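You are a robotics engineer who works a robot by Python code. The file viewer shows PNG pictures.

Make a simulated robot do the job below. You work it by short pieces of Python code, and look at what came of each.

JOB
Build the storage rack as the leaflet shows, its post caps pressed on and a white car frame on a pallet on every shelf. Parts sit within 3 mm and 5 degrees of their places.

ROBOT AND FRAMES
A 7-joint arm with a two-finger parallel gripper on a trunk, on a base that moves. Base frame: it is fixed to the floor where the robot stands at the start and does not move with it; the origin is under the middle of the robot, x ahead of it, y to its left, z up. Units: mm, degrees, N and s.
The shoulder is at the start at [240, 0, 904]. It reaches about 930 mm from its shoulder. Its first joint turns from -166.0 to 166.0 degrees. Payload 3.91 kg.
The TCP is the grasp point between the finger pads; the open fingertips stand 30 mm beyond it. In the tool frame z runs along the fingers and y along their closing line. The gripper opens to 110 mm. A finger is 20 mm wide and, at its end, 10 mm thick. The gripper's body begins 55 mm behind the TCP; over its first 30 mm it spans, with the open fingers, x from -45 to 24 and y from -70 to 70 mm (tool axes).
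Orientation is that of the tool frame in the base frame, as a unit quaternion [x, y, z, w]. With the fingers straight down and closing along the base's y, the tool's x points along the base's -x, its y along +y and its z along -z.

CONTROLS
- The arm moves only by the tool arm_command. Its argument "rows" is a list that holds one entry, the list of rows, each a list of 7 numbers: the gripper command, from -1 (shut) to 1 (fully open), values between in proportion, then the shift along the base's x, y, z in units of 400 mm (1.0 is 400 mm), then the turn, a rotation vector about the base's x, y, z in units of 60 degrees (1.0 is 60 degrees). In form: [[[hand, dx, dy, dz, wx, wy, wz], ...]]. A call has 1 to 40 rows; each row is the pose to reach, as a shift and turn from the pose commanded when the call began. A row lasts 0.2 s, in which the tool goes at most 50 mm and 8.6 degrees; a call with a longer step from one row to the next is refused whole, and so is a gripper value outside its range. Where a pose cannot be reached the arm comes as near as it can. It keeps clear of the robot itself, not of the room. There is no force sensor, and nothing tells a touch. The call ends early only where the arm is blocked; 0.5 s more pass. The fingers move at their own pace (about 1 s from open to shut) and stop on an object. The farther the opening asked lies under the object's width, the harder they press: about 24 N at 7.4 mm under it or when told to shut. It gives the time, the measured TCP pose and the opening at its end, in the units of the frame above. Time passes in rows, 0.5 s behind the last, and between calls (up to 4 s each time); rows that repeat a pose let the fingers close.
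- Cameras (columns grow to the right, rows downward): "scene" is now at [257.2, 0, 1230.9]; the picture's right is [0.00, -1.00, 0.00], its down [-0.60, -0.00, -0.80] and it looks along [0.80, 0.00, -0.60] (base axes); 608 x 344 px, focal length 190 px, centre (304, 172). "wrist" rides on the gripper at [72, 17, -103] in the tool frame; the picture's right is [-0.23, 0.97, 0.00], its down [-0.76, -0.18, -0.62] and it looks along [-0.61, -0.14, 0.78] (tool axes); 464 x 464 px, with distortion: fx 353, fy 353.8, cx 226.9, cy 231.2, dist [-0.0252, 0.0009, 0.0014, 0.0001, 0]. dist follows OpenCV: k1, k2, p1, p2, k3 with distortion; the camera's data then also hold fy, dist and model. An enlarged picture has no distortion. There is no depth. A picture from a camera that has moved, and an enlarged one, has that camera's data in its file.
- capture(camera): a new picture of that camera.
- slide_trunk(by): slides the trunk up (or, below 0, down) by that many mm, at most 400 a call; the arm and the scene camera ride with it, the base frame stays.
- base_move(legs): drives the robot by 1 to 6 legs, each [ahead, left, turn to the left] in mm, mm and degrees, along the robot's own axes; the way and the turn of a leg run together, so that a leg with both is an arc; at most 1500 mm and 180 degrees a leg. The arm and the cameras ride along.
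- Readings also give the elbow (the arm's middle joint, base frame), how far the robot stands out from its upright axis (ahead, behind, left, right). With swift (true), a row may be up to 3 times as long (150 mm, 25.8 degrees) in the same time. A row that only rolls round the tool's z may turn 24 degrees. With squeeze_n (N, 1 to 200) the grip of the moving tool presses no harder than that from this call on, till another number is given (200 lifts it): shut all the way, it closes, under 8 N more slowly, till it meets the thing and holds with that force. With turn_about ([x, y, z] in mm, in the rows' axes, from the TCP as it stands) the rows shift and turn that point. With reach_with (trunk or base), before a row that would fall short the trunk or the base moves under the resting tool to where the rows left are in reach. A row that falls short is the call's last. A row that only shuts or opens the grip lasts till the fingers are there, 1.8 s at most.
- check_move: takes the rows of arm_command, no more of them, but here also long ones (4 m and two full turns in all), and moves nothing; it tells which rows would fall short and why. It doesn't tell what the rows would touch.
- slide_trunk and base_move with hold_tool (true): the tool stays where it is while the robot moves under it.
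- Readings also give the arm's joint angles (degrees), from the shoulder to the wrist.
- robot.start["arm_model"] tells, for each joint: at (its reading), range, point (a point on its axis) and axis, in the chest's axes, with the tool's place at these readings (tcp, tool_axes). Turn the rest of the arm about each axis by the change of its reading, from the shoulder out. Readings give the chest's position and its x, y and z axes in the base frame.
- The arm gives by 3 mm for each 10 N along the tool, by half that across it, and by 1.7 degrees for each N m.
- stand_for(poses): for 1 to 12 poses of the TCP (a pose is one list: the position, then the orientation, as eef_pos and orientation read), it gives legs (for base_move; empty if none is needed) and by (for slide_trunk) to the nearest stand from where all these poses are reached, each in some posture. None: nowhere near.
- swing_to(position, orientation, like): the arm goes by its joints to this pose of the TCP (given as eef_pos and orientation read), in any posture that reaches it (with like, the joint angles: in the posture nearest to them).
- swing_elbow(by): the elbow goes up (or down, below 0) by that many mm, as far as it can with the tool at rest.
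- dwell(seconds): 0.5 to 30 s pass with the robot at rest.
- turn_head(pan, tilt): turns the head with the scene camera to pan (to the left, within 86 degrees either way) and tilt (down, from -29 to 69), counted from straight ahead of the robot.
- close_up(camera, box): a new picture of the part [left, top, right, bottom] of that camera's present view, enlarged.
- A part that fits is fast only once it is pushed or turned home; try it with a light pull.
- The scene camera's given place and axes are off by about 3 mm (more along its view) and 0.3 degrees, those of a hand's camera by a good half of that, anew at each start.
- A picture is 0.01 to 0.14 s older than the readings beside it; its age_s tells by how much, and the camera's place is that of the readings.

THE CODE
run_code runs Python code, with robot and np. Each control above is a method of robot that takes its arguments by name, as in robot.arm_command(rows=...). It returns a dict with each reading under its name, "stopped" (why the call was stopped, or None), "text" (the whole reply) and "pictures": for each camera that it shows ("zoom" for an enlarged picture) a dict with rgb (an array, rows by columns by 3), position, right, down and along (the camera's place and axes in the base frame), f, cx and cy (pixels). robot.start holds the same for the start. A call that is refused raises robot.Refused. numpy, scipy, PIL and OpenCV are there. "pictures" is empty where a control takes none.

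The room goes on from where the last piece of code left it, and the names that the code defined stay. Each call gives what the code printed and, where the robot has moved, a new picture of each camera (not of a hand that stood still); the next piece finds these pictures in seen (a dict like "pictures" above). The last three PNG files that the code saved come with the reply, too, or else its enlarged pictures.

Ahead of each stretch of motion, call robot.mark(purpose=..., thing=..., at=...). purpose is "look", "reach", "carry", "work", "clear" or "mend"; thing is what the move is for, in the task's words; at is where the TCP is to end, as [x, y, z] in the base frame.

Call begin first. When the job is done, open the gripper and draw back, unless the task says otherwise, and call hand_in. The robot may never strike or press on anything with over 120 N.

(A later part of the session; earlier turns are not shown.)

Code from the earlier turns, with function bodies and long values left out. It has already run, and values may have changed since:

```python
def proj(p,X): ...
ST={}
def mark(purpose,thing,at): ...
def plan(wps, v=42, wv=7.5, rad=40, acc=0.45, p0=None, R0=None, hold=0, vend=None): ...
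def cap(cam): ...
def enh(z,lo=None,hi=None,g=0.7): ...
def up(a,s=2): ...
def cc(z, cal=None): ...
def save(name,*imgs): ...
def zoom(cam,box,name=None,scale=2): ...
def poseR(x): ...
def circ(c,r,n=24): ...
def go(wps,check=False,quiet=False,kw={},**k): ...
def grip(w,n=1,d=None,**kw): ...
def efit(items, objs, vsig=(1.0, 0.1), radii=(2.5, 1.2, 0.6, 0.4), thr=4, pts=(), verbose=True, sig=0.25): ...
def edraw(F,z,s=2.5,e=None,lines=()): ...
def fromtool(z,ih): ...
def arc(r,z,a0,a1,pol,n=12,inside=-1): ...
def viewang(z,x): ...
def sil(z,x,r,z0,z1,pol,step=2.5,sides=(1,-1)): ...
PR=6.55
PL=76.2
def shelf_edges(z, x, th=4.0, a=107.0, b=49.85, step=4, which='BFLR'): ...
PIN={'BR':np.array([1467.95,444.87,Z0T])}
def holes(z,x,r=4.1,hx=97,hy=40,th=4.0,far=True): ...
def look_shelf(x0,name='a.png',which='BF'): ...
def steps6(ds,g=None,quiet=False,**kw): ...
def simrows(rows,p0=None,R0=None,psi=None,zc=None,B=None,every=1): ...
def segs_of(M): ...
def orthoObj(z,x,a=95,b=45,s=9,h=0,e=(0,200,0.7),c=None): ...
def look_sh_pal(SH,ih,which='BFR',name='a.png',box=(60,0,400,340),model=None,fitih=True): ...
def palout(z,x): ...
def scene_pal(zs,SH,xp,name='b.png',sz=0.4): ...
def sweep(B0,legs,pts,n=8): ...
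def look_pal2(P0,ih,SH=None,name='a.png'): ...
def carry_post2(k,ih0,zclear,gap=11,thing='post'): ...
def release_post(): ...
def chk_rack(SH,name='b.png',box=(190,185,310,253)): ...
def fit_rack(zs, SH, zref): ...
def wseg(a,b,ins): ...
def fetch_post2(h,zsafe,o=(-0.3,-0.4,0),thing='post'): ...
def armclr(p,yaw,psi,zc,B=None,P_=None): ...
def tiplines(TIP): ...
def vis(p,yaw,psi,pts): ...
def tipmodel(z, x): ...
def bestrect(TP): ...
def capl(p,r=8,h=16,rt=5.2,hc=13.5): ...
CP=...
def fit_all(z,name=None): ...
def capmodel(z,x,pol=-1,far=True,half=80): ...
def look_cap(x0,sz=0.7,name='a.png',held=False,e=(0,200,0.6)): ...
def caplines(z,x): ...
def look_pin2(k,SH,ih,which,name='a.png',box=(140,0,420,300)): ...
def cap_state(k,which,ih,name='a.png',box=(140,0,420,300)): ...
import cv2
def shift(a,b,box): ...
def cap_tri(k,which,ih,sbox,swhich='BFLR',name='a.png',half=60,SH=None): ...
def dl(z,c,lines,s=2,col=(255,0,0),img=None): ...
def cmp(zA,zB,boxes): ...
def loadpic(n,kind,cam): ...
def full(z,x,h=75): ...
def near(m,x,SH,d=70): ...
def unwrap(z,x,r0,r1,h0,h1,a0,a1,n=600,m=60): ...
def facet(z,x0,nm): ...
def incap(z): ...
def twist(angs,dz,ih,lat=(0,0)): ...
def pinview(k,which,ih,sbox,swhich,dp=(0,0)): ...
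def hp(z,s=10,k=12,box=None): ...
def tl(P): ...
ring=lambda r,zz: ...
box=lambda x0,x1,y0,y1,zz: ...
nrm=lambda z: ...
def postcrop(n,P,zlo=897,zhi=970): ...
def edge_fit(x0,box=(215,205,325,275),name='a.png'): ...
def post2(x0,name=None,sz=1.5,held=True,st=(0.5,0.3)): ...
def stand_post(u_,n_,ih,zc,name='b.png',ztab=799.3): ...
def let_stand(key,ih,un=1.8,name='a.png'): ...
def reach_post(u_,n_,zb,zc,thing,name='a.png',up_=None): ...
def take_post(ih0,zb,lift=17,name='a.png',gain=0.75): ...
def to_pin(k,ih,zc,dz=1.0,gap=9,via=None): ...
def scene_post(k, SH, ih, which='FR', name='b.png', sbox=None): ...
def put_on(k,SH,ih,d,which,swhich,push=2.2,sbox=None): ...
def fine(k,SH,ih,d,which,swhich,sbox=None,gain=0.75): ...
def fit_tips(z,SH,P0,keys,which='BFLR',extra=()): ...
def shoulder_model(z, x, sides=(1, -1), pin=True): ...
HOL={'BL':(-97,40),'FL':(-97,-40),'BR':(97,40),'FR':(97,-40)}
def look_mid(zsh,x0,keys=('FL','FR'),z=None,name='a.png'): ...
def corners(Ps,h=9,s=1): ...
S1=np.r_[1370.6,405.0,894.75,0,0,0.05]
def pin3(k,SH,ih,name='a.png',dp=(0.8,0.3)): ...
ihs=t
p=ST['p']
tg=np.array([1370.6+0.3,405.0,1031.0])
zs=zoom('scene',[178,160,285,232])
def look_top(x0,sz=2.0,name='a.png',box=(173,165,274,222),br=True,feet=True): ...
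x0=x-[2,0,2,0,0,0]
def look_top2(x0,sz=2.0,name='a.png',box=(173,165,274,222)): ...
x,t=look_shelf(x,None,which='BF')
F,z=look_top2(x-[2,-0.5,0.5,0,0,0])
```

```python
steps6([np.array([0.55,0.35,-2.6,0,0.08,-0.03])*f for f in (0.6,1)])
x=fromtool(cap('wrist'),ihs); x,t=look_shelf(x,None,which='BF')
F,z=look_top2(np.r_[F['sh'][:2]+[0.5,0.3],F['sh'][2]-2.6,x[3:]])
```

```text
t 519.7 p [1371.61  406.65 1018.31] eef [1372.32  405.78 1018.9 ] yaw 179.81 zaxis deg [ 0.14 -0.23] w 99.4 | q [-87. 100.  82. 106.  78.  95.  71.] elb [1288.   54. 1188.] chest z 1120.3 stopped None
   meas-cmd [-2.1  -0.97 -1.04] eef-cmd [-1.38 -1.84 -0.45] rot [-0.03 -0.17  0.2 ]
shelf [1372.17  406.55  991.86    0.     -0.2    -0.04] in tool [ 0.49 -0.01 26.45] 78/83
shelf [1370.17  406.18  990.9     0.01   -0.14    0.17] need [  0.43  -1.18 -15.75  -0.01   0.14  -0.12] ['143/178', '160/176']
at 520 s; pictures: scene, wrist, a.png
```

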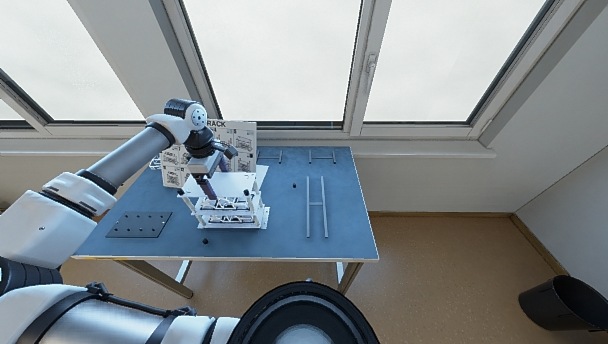

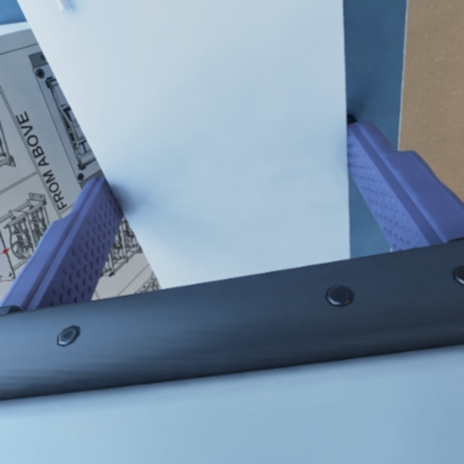

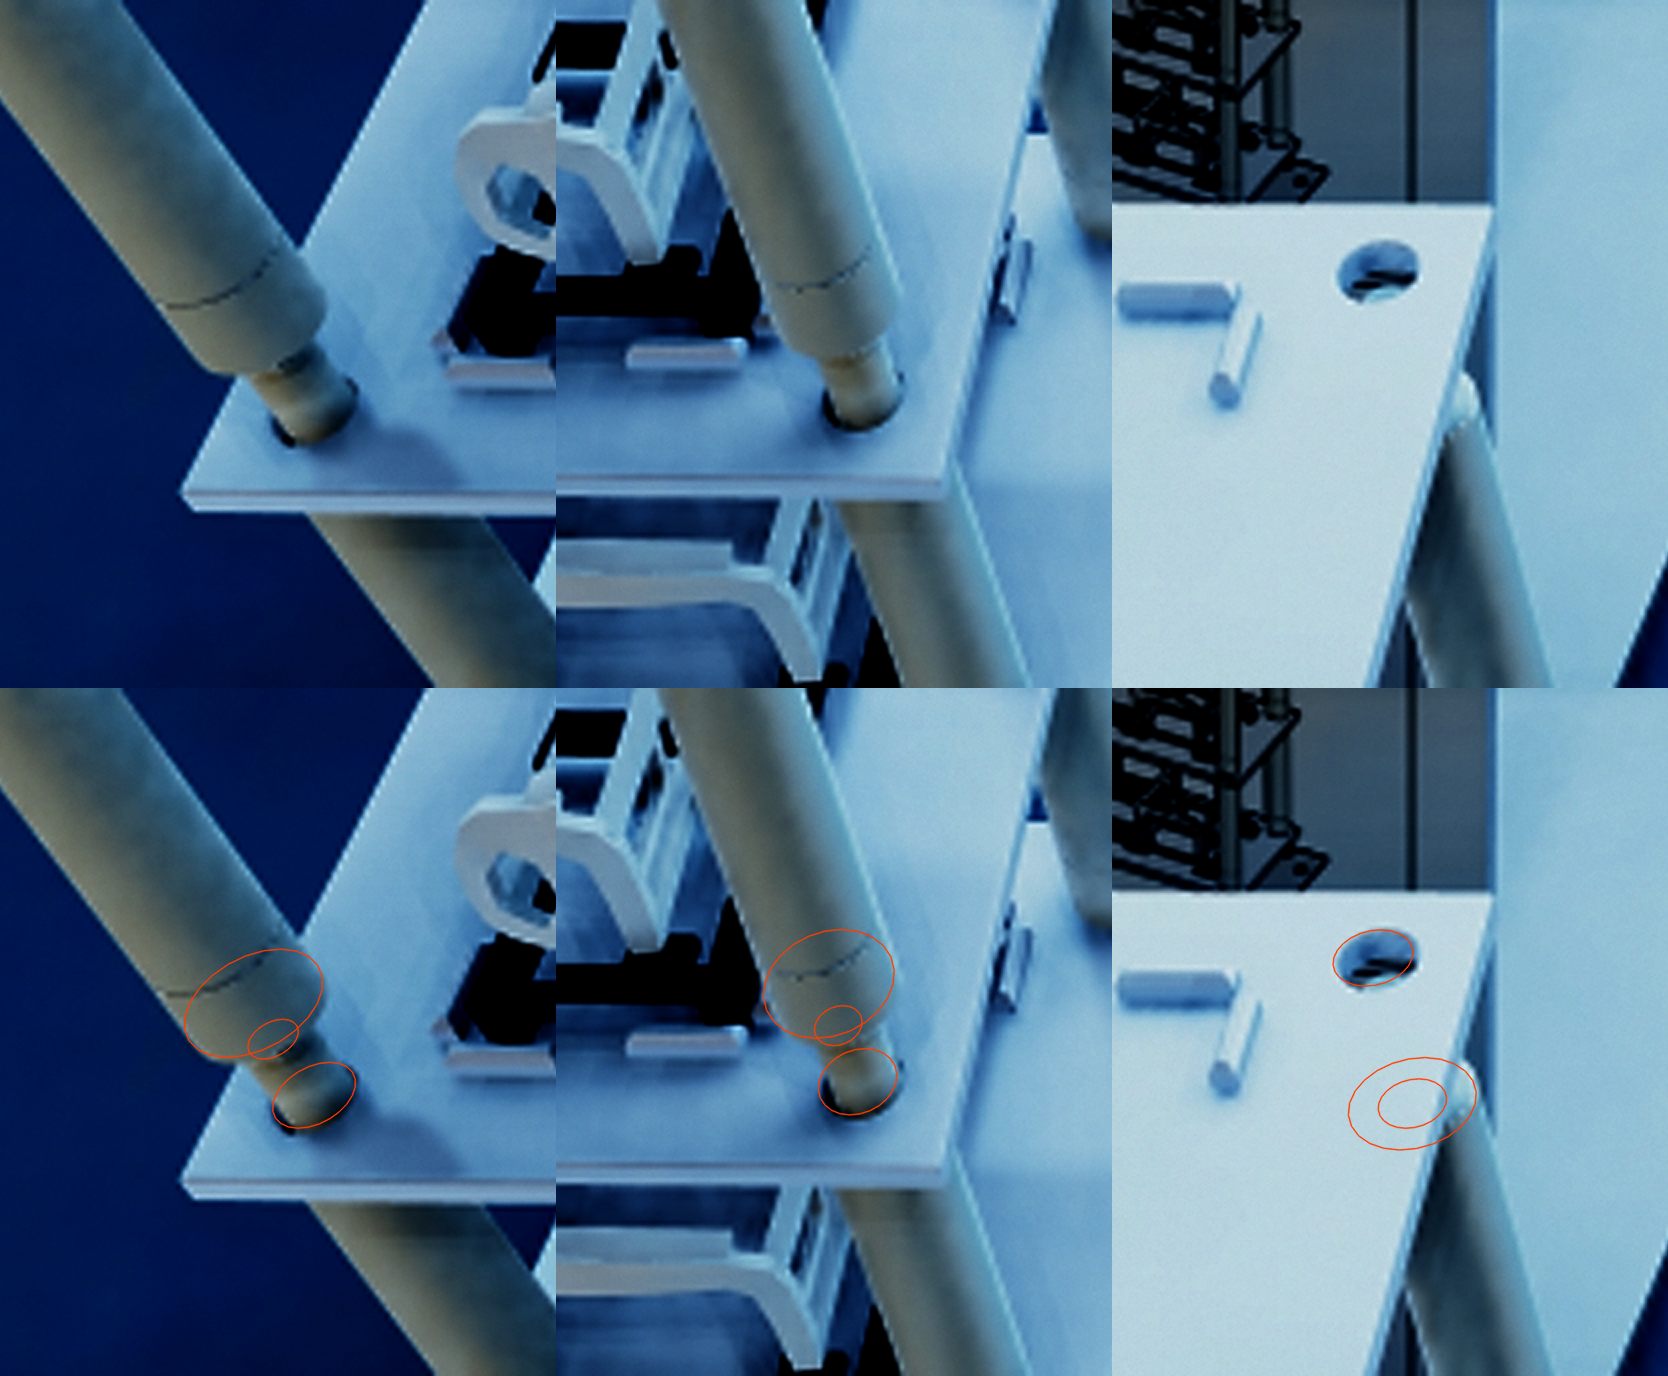

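```python
steps6([np.array([0.15,-0.45,-0.3,0,0,0])])
x=fromtool(cap('wrist'),ihs); x,t=look_shelf(x,None,which='BF')
F,z=look_top2(np.r_[F['sh'][:2]+[0.2,-0.8],F['sh'][2]-0.3,x[3:]])
```

```text
t 520.2 p [1371.6   406.67 1018.02] eef [1372.27  405.86 1018.6 ] yaw 179.83 zaxis deg [ 0.14 -0.2 ] w 99.4 | q [-87. 100.  82. 106.  78.  95.  71.] elb [1288.   54. 1188.] chest z 1120.3 stopped None
   meas-cmd [-2.25 -0.49 -1.03] eef-cmd [-1.58 -1.31 -0.45] rot [-0.   -0.17  0.22]
shelf [1372.17  406.6   991.56    0.03   -0.21   -0.03] in tool [ 0.51 -0.02 26.47] 78/83
shelf [1370.13  406.27  990.6     0.05   -0.15    0.18] need [  0.47  -1.27 -15.45  -0.05   0.15  -0.13] ['137/171', '160/175']
at 520 s; pictures: scene, wrist, a.png
```

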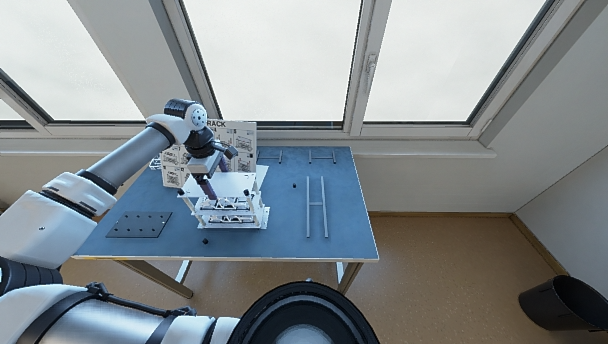

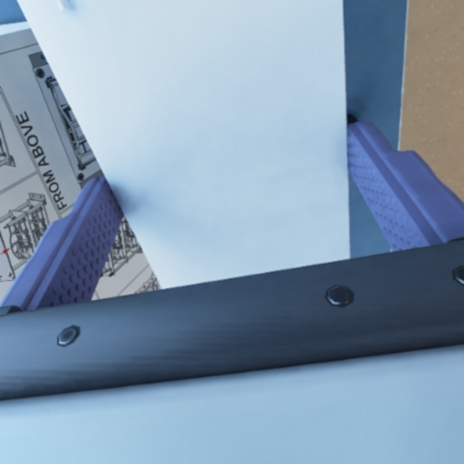

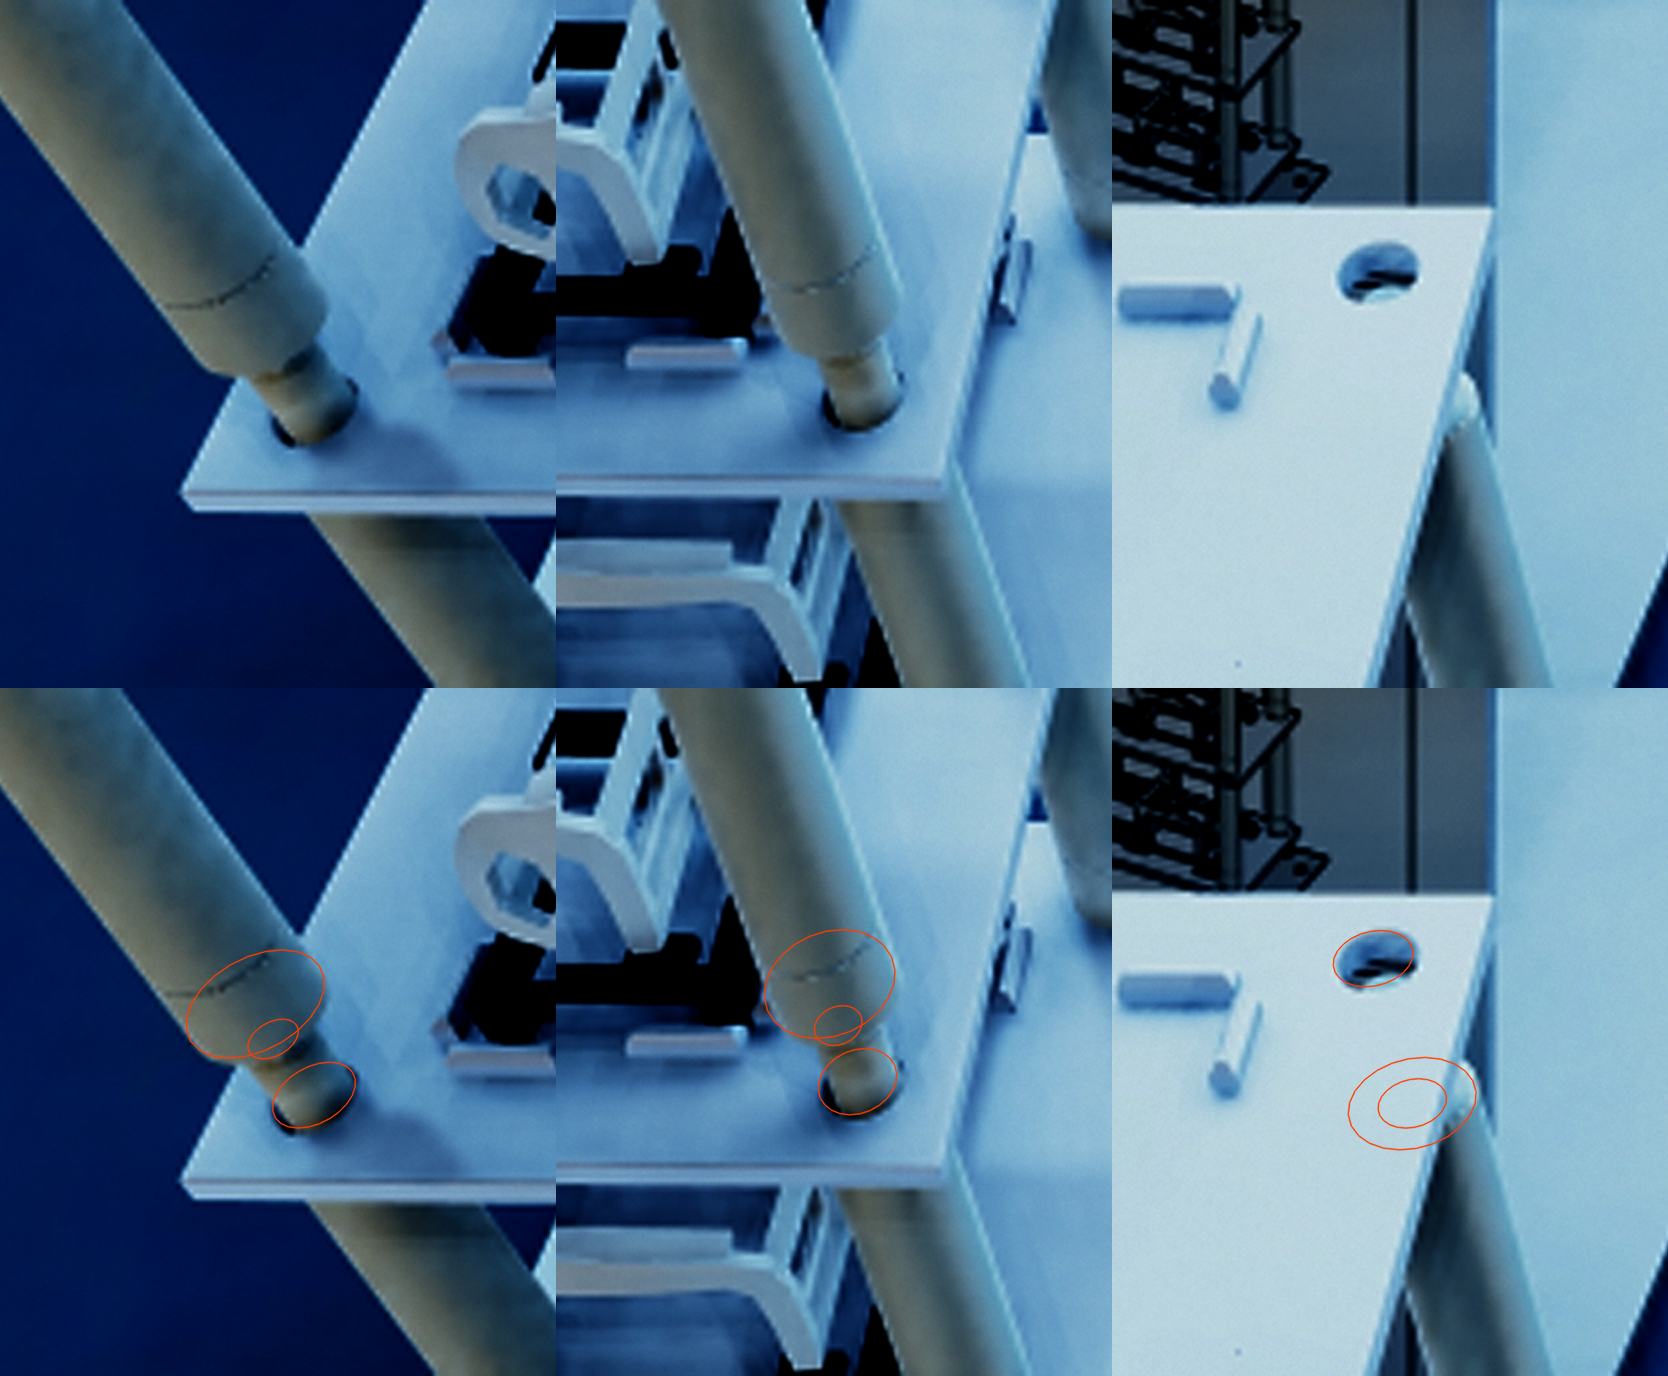

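```python
steps6([np.array([0.1,-0.25,-1.5,0,0,0]),np.array([0.1,-0.25,-3.0,0,0,0]),np.array([0.1,-0.25,-4.4,0,0,0])])
x=fromtool(cap('wrist'),ihs); x,t=look_shelf(x,None,which='BF')
F,z=look_top2(np.r_[F['sh'][:2]+[0.2,-0.8],F['sh'][2]-4.4,x[3:]])
```

```text
t 521.1 p [1373.05  406.3  1013.31] eef [1374.23  405.56 1013.3 ] yaw 179.84 zaxis deg [ 0.08 -0.16] w 99.4 | q [-87. 100.  83. 106.  78.  94.  71.] elb [1288.   58. 1186.] chest z 1120.3 stopped None
   meas-cmd [-0.9  -0.62 -1.34] eef-cmd [ 0.28 -1.36 -1.35] rot [ 0.04 -0.11  0.23]
shelf [1373.6   406.25  986.83    0.07   -0.15   -0.02] in tool [ 0.51 -0.02 26.48] 78/82
shelf [1370.87  405.61  985.53    0.05   -0.12    0.14] need [ -0.27  -0.61 -10.38  -0.05   0.12  -0.09] ['145/175', '156/184']
at 521 s; pictures: scene, wrist, a.png
```

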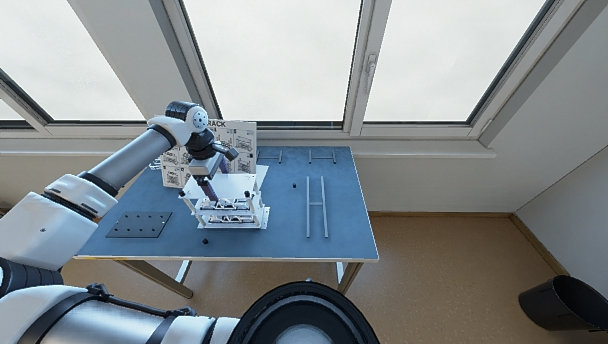

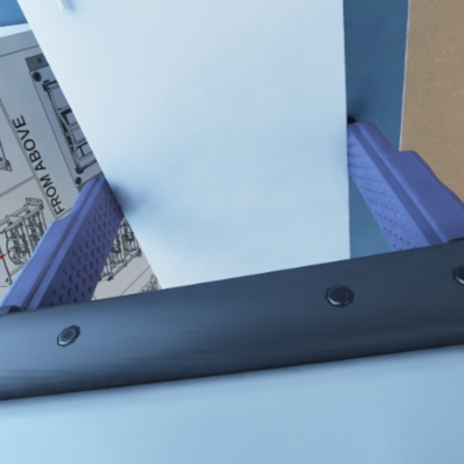

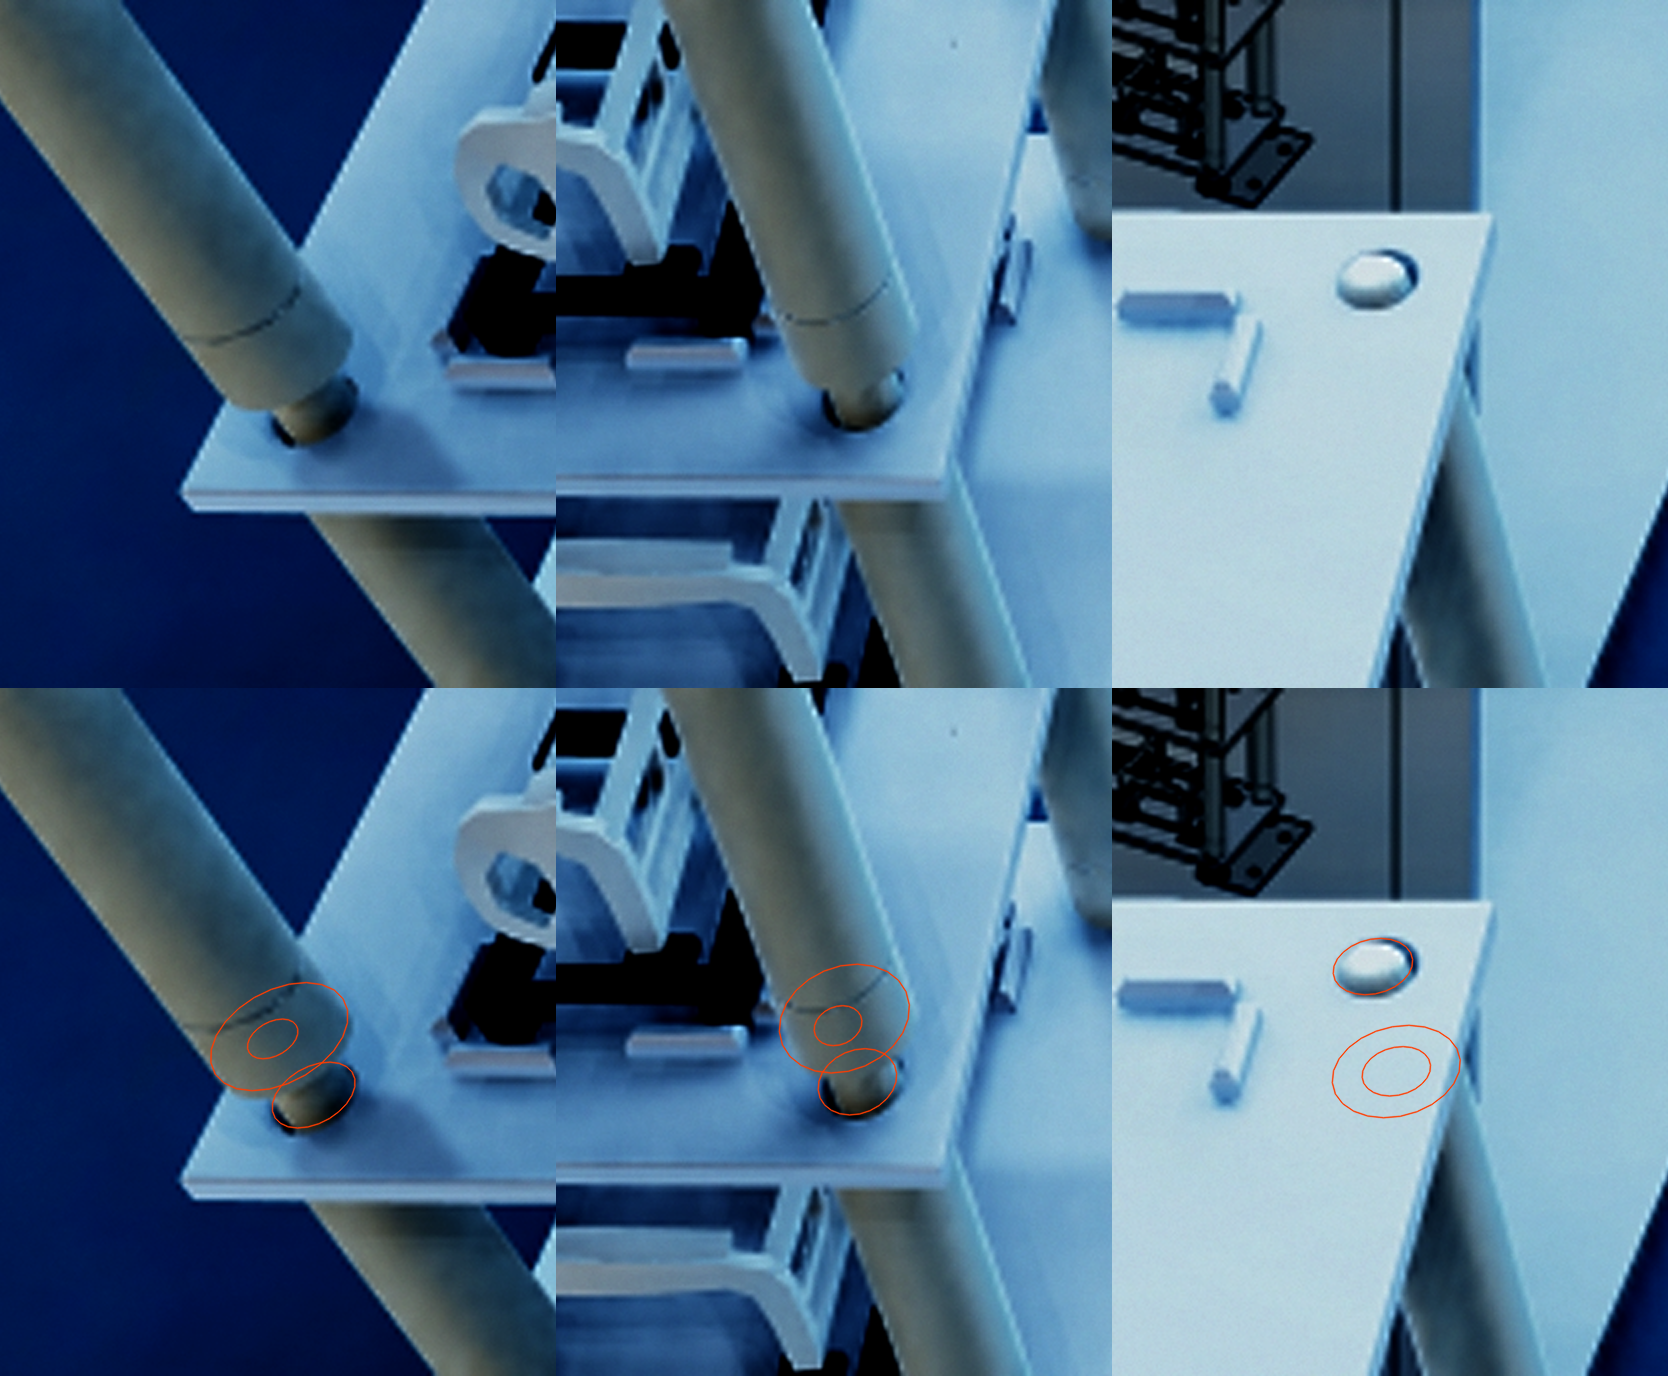

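```python
steps6([np.array([-0.05,-0.15,-2.0,0,0,0]),np.array([-0.1,-0.25,-4.0,0,0,0])])
x=fromtool(cap('wrist'),ihs); x,t=look_shelf(x,None,which='BF')
F,z=look_top2(np.r_[F['sh'][:2]+[0,-0.3],F['sh'][2]-4.0,x[3:]])
```

```text
t 521.8 p [1372.26  406.39 1009.42] eef [1373.45  406.25 1010.5 ] yaw 179.90 zaxis deg [ 0.06 -0.2 ] w 99.4 | q [-87. 100.  83. 106.  79.  94.  71.] elb [1288.   58. 1183.] chest z 1120.3 stopped None
   meas-cmd [-1.59 -0.28 -1.23] eef-cmd [-0.41 -0.42 -0.15] rot [-0.   -0.09  0.29]
shelf [1372.8   406.32  982.94    0.03   -0.13    0.04] in tool [ 0.51 -0.03 26.48] 78/81
shelf [1370.47  406.03  981.74    0.06   -0.03    0.23] need [ 0.13 -1.03 -6.59 -0.06  0.03 -0.18] ['135/166', '145/182']
at 522 s; pictures: scene, wrist, a.png
```

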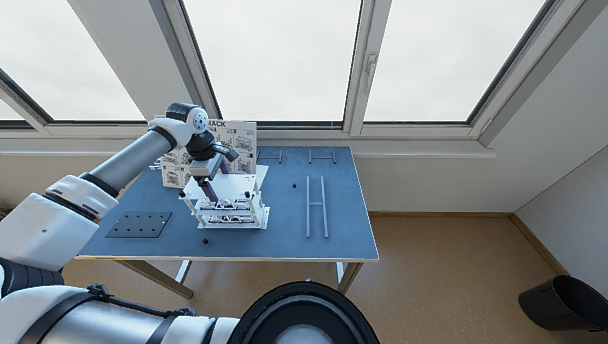

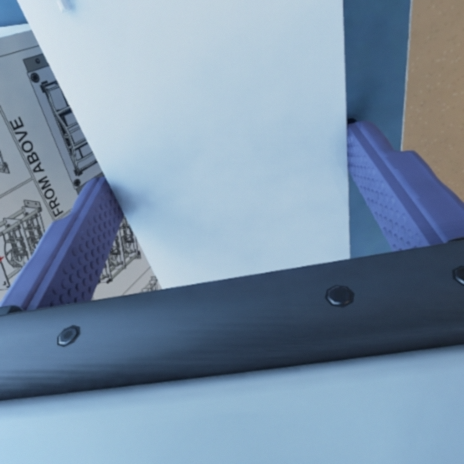

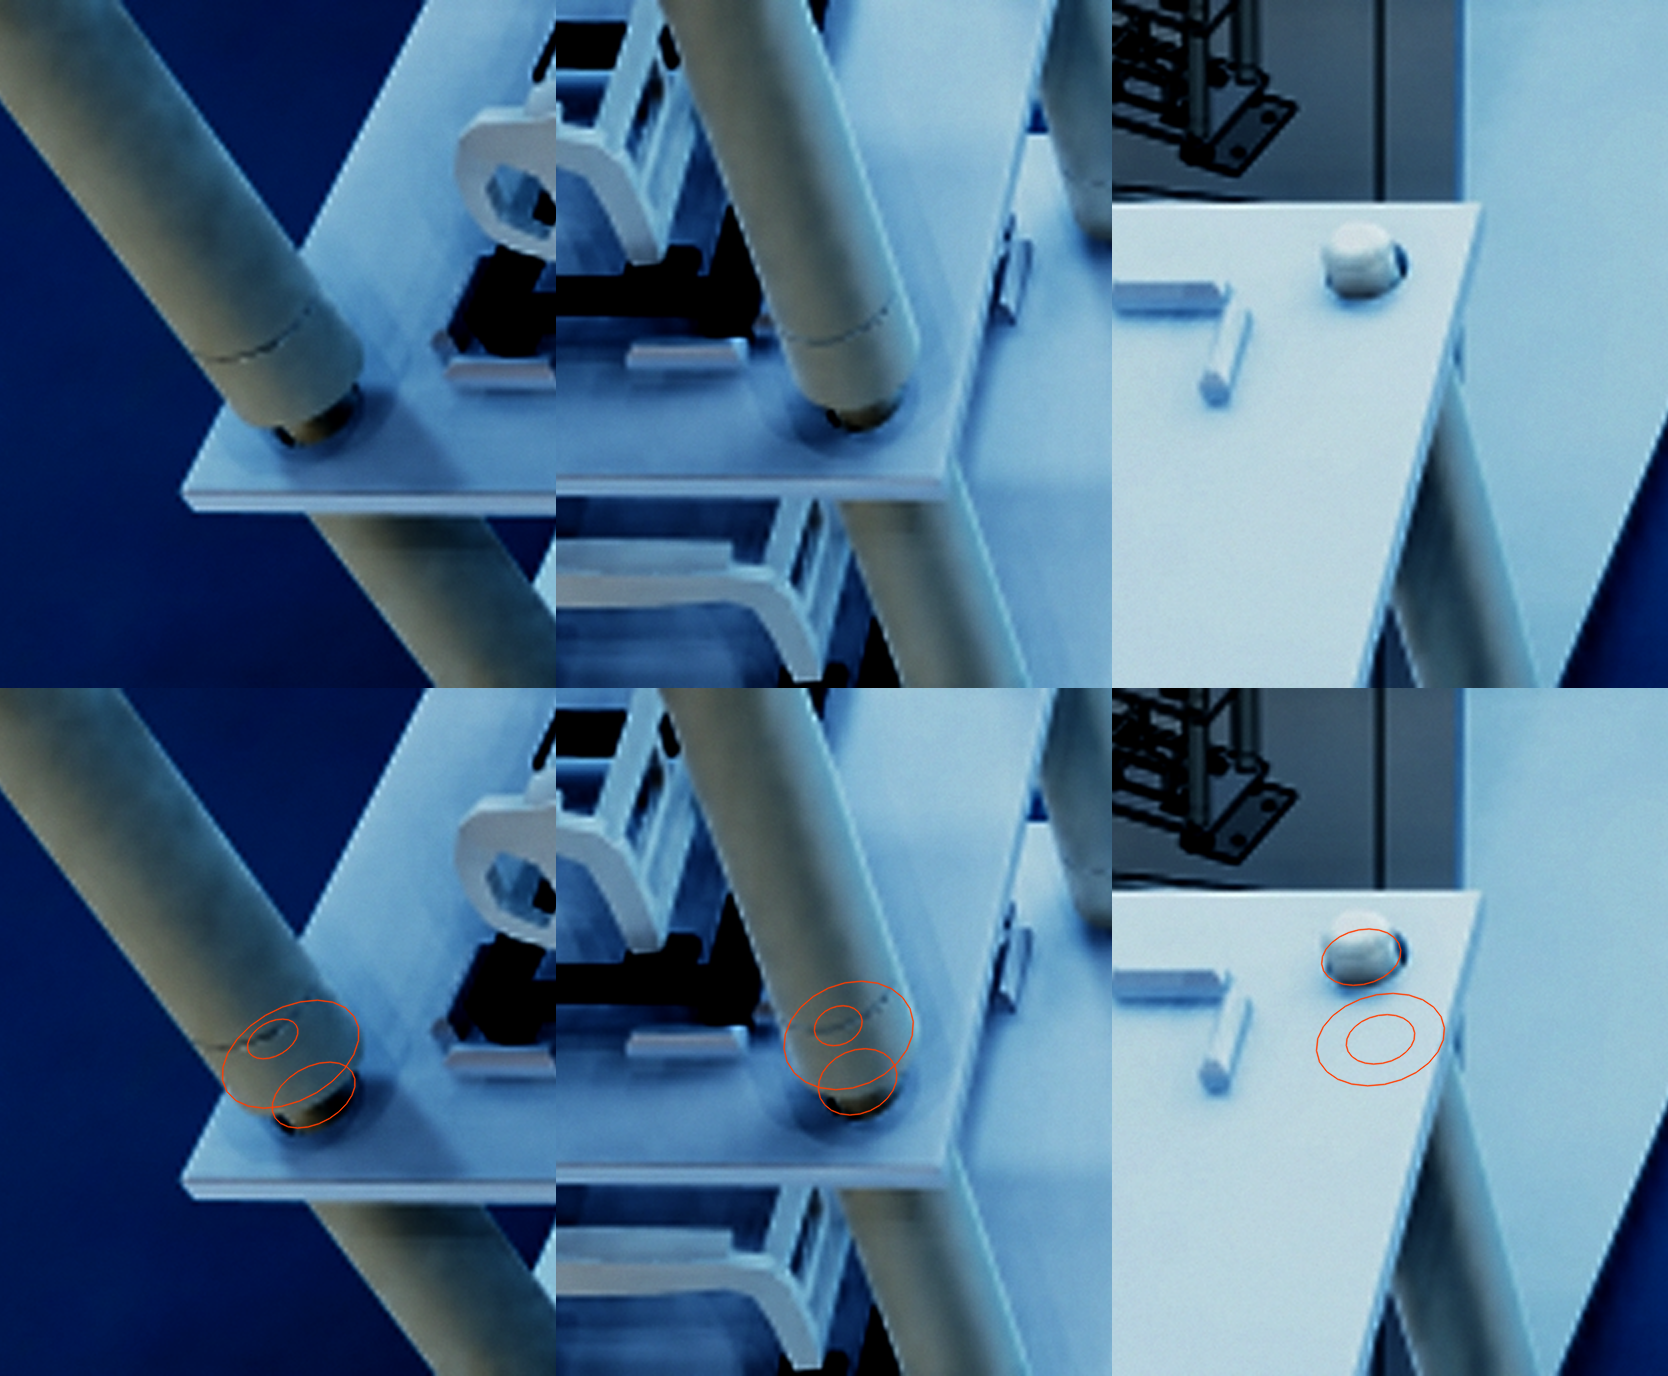

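```python
steps6([np.array([0,-0.3,-2.8,0,0,0]),np.array([0,-0.4,-5.4,0,0,0]),np.array([0,-0.4,-7.6,0,0,0])])
x=fromtool(cap('wrist'),ihs); x,t=look_shelf(x,None,which='BF')
F,z=look_top2(np.r_[F['sh'][:2]+[0,-0.5],F['sh'][2]-6.5,x[3:]])
zs=zoom('scene',[173,165,274,222]); save('b.png',up(zs['rgb'],2))
```

```text
t 522.7 p [1372.22  404.61 1003.57] eef [1373.29  404.61 1004.2 ] yaw 179.84 zaxis deg [-0.03 -0.09] w 99.4 | q [-87.  99.  84. 107.  79.  94.  71.] elb [1287.   54. 1184.] chest z 1120.4 stopped None
   meas-cmd [-1.63 -1.66  0.52] eef-cmd [-0.56 -1.65  1.15] rot [0.1  0.   0.23]
shelf [1372.71  404.58  977.09    0.13   -0.02   -0.01] in tool [ 0.5  -0.02 26.49] 77/83
shelf [1370.51  404.8   975.99    0.18    0.04    0.16] need [ 0.09  0.2  -0.84 -0.18 -0.04 -0.11] ['141/170', '158/183']
at 523 s; pictures: scene, wrist, a.png, b.png
```

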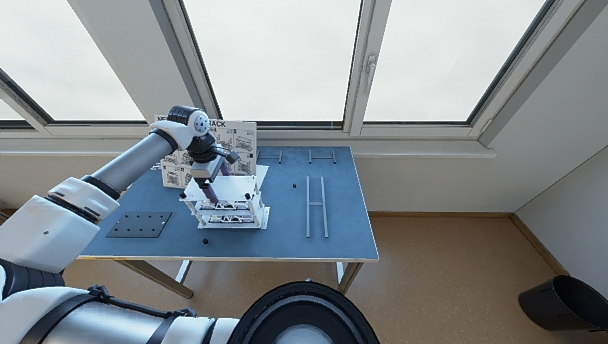

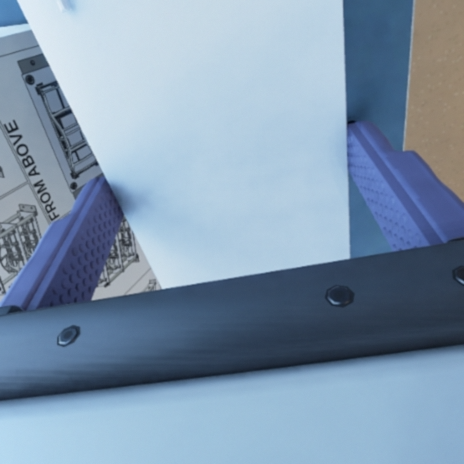

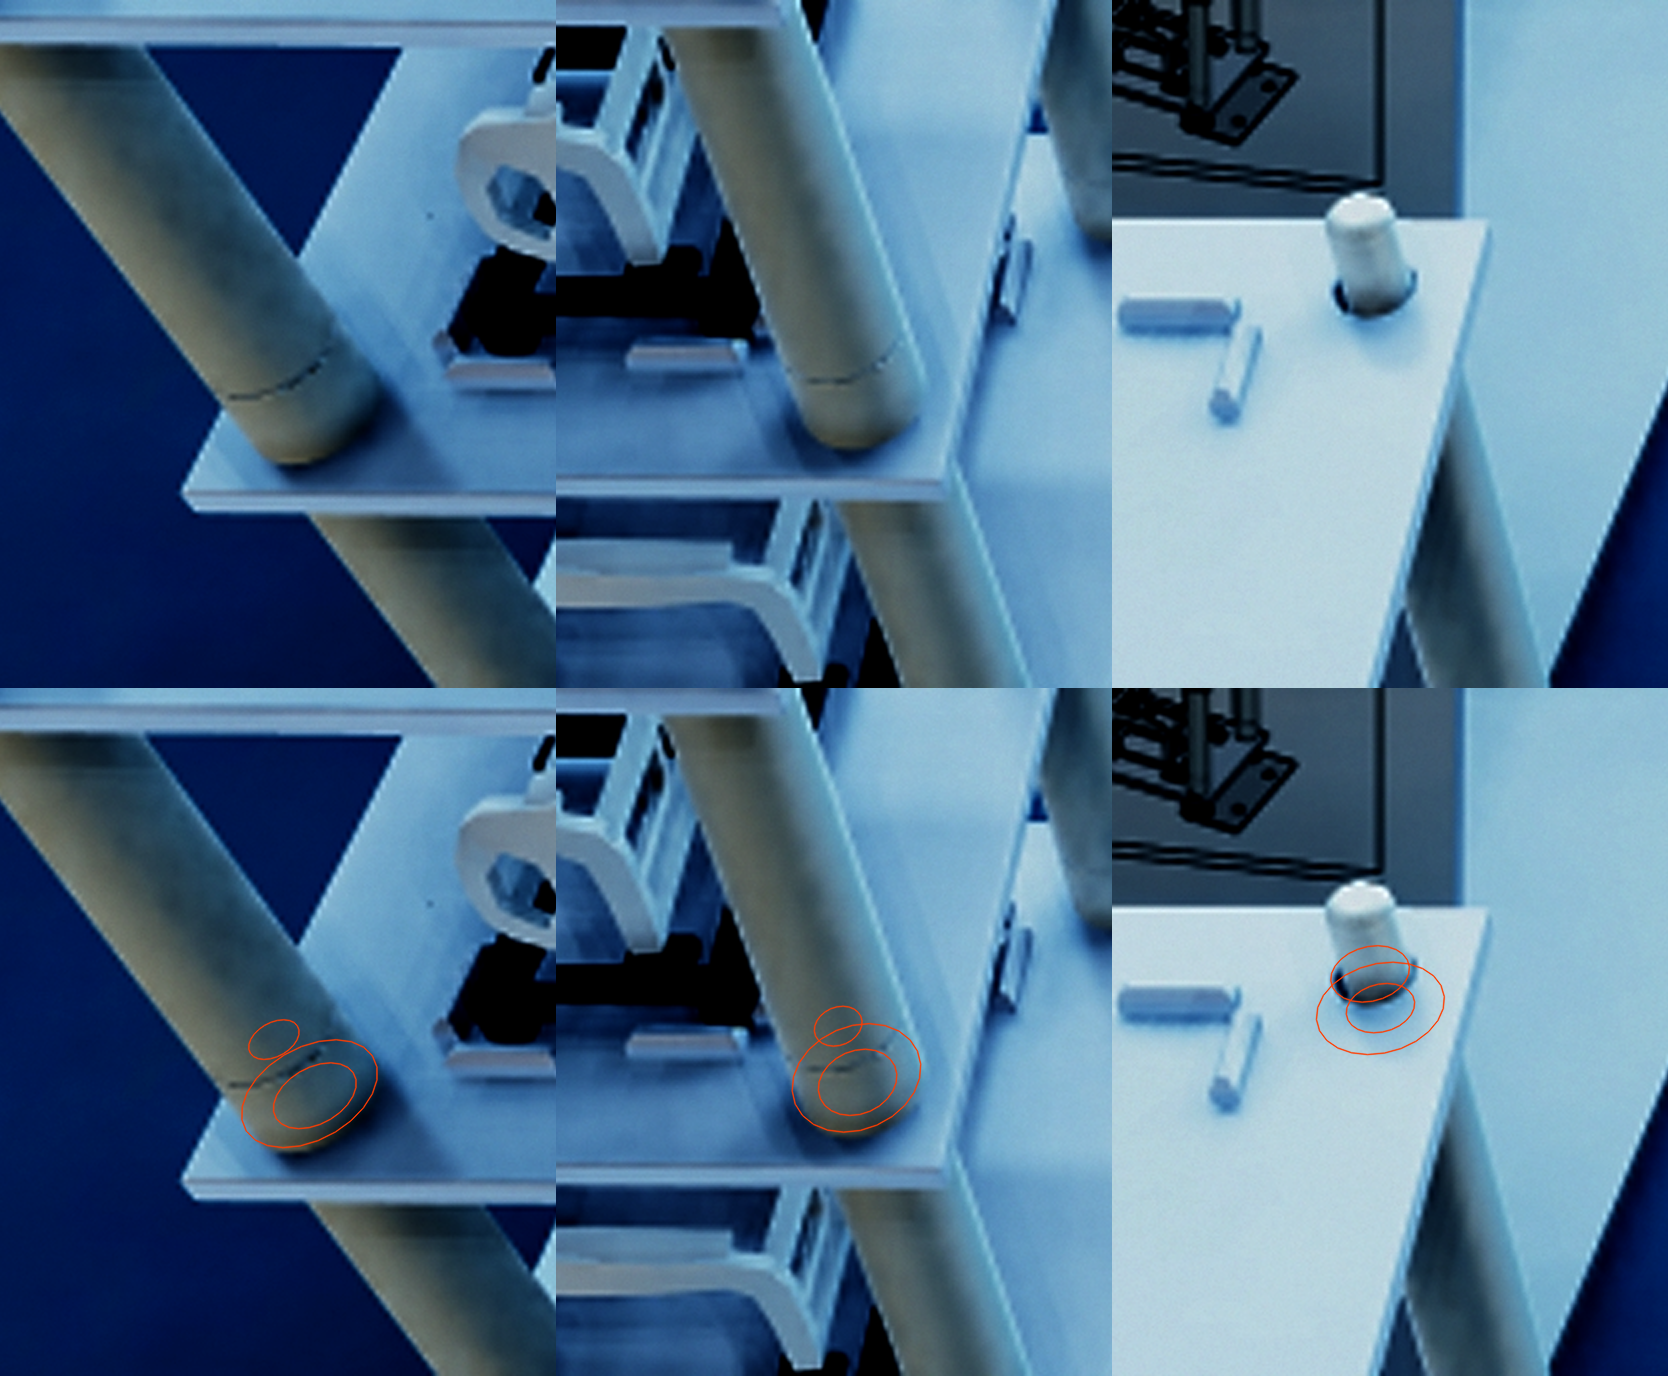

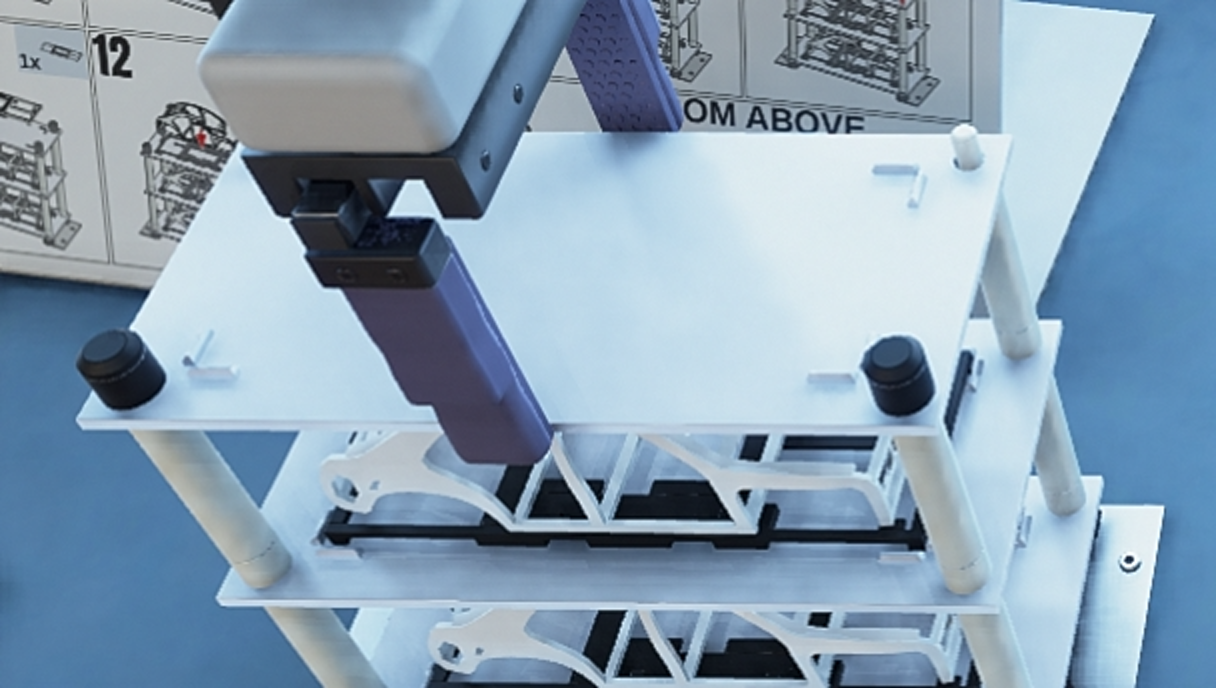

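```python
p=ST['p']; c2=CP[2]
wps=[((p[0],p[1],1050),180,110),((1530,500,1050),270,50),((c2[0],c2[1],990),320,34),((c2[0],c2[1],858),320,32)]
rows=plan(wps,rad=[18,50,40],vend=8); print(len(rows)); simrows(rows,every=3)
print(robot.check_move(rows=[rows])['text'])
```

```text
27
0 [1372.  405. 1012.] yaw 180 q [-87, 100, 83, 107, 79, 94, 71] elb [1285.   55. 1185.] arm clr 244 hand clr 131
3 [1397.  419. 1050.] yaw -166 q [-83, 102, 79, 105, 75, 97, 54] elb [1292.   77. 1203.] arm clr 251 hand clr 135
6 [1435.  442. 1050.] yaw -144 q [-78, 102, 80, 104, 75, 97, 27] elb [1301.  110. 1203.] arm clr 229 hand clr 117
9 [1473.  465. 1050.] yaw -123 q [-72, 102, 80, 103, 76, 97, 1] elb [1313.  145. 1203.] arm clr 213 hand clr 105
12 [1511.  488. 1050.] yaw -101 q [-65, 102, 80, 101, 76, 97, -25] elb [1330.  179. 1203.] arm clr 203 hand clr 101
15 [1543.  513. 1037.] yaw -79 q [-59, 101, 82, 98, 78, 96, -49] elb [1348.  211. 1196.] arm clr 189 hand clr 92
18 [1569.  539. 1011.] yaw -58 q [-54, 99, 85, 94, 80, 94, -72] elb [1367.  240. 1183.] arm clr 169 hand clr 69
21 [1590.  560.  951.] yaw -40 q [-49, 95, 90, 91, 85, 90, -91] elb [1383.  263. 1153.] arm clr 136 hand clr 60
24 [1590.  560.  873.] yaw -40 q [-49, 89, 96, 91, 91, 84, -91] elb [1383.  265. 1113.] arm clr 112 hand clr 67
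26 [1590.  560.  858.] yaw -40 q [-49, 88, 97, 91, 92, 83, -91] elb [1384.  266. 1106.] arm clr 109 hand clr 71
every row is in reach
at 523 s; pictures: scene, wrist
```

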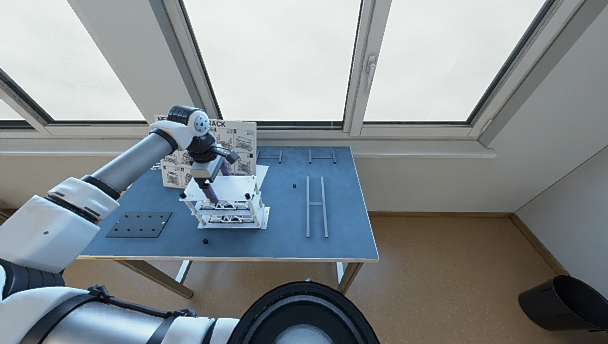

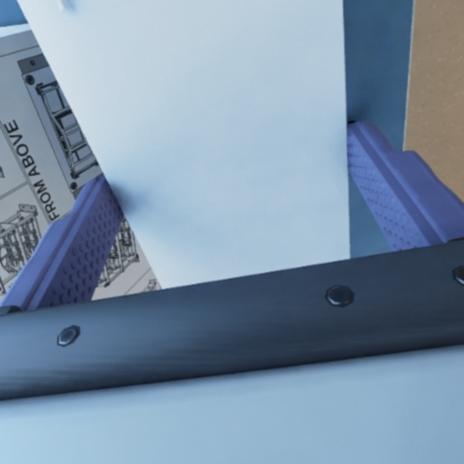

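```python
mark('clear','top shelf',ST['p']+[0,0,45])
grip(110,d=(0,0,0.8))
mark('reach','post cap',(c2[0],c2[1],833))
p=ST['p']
wps=[((p[0],p[1],1050),180,110),((1530,500,1050),270,50),((c2[0],c2[1],990),320,34),((c2[0],c2[1],858),320,32)]
go(wps,rad=[18,50,40],vend=8)
xc,tc=look_cap(np.r_[c2[:2],799.0,0,0,0])
zs=zoom('scene',[173,165,274,222]); save('b.png',up(zs['rgb'],2))
```

```text
grip 110 -> 110.0 None [1371.96  404.63 1003.26]
t 529.5 p [1589.82  559.23  856.19] eef [1590.89  559.55  856.9 ] yaw -39.94 zaxis deg [ 0.1  -0.04] w 33.0 | q [-47. 100. 109.  91.  80.  71. -90.] elb [1400.  273. 1175.] chest z 1123.1 stopped None
   meas-cmd [-2.27 -2.01 -2.4 ] eef-cmd [-1.2  -1.68 -1.69] rot [-0.11 -0.05  0.29]
cap [1589.26  560.3   799.81] inl 57 62 bottom in tool [ 1.23  0.43 56.37]
at 530 s; pictures: scene, wrist, a.png, b.png
```

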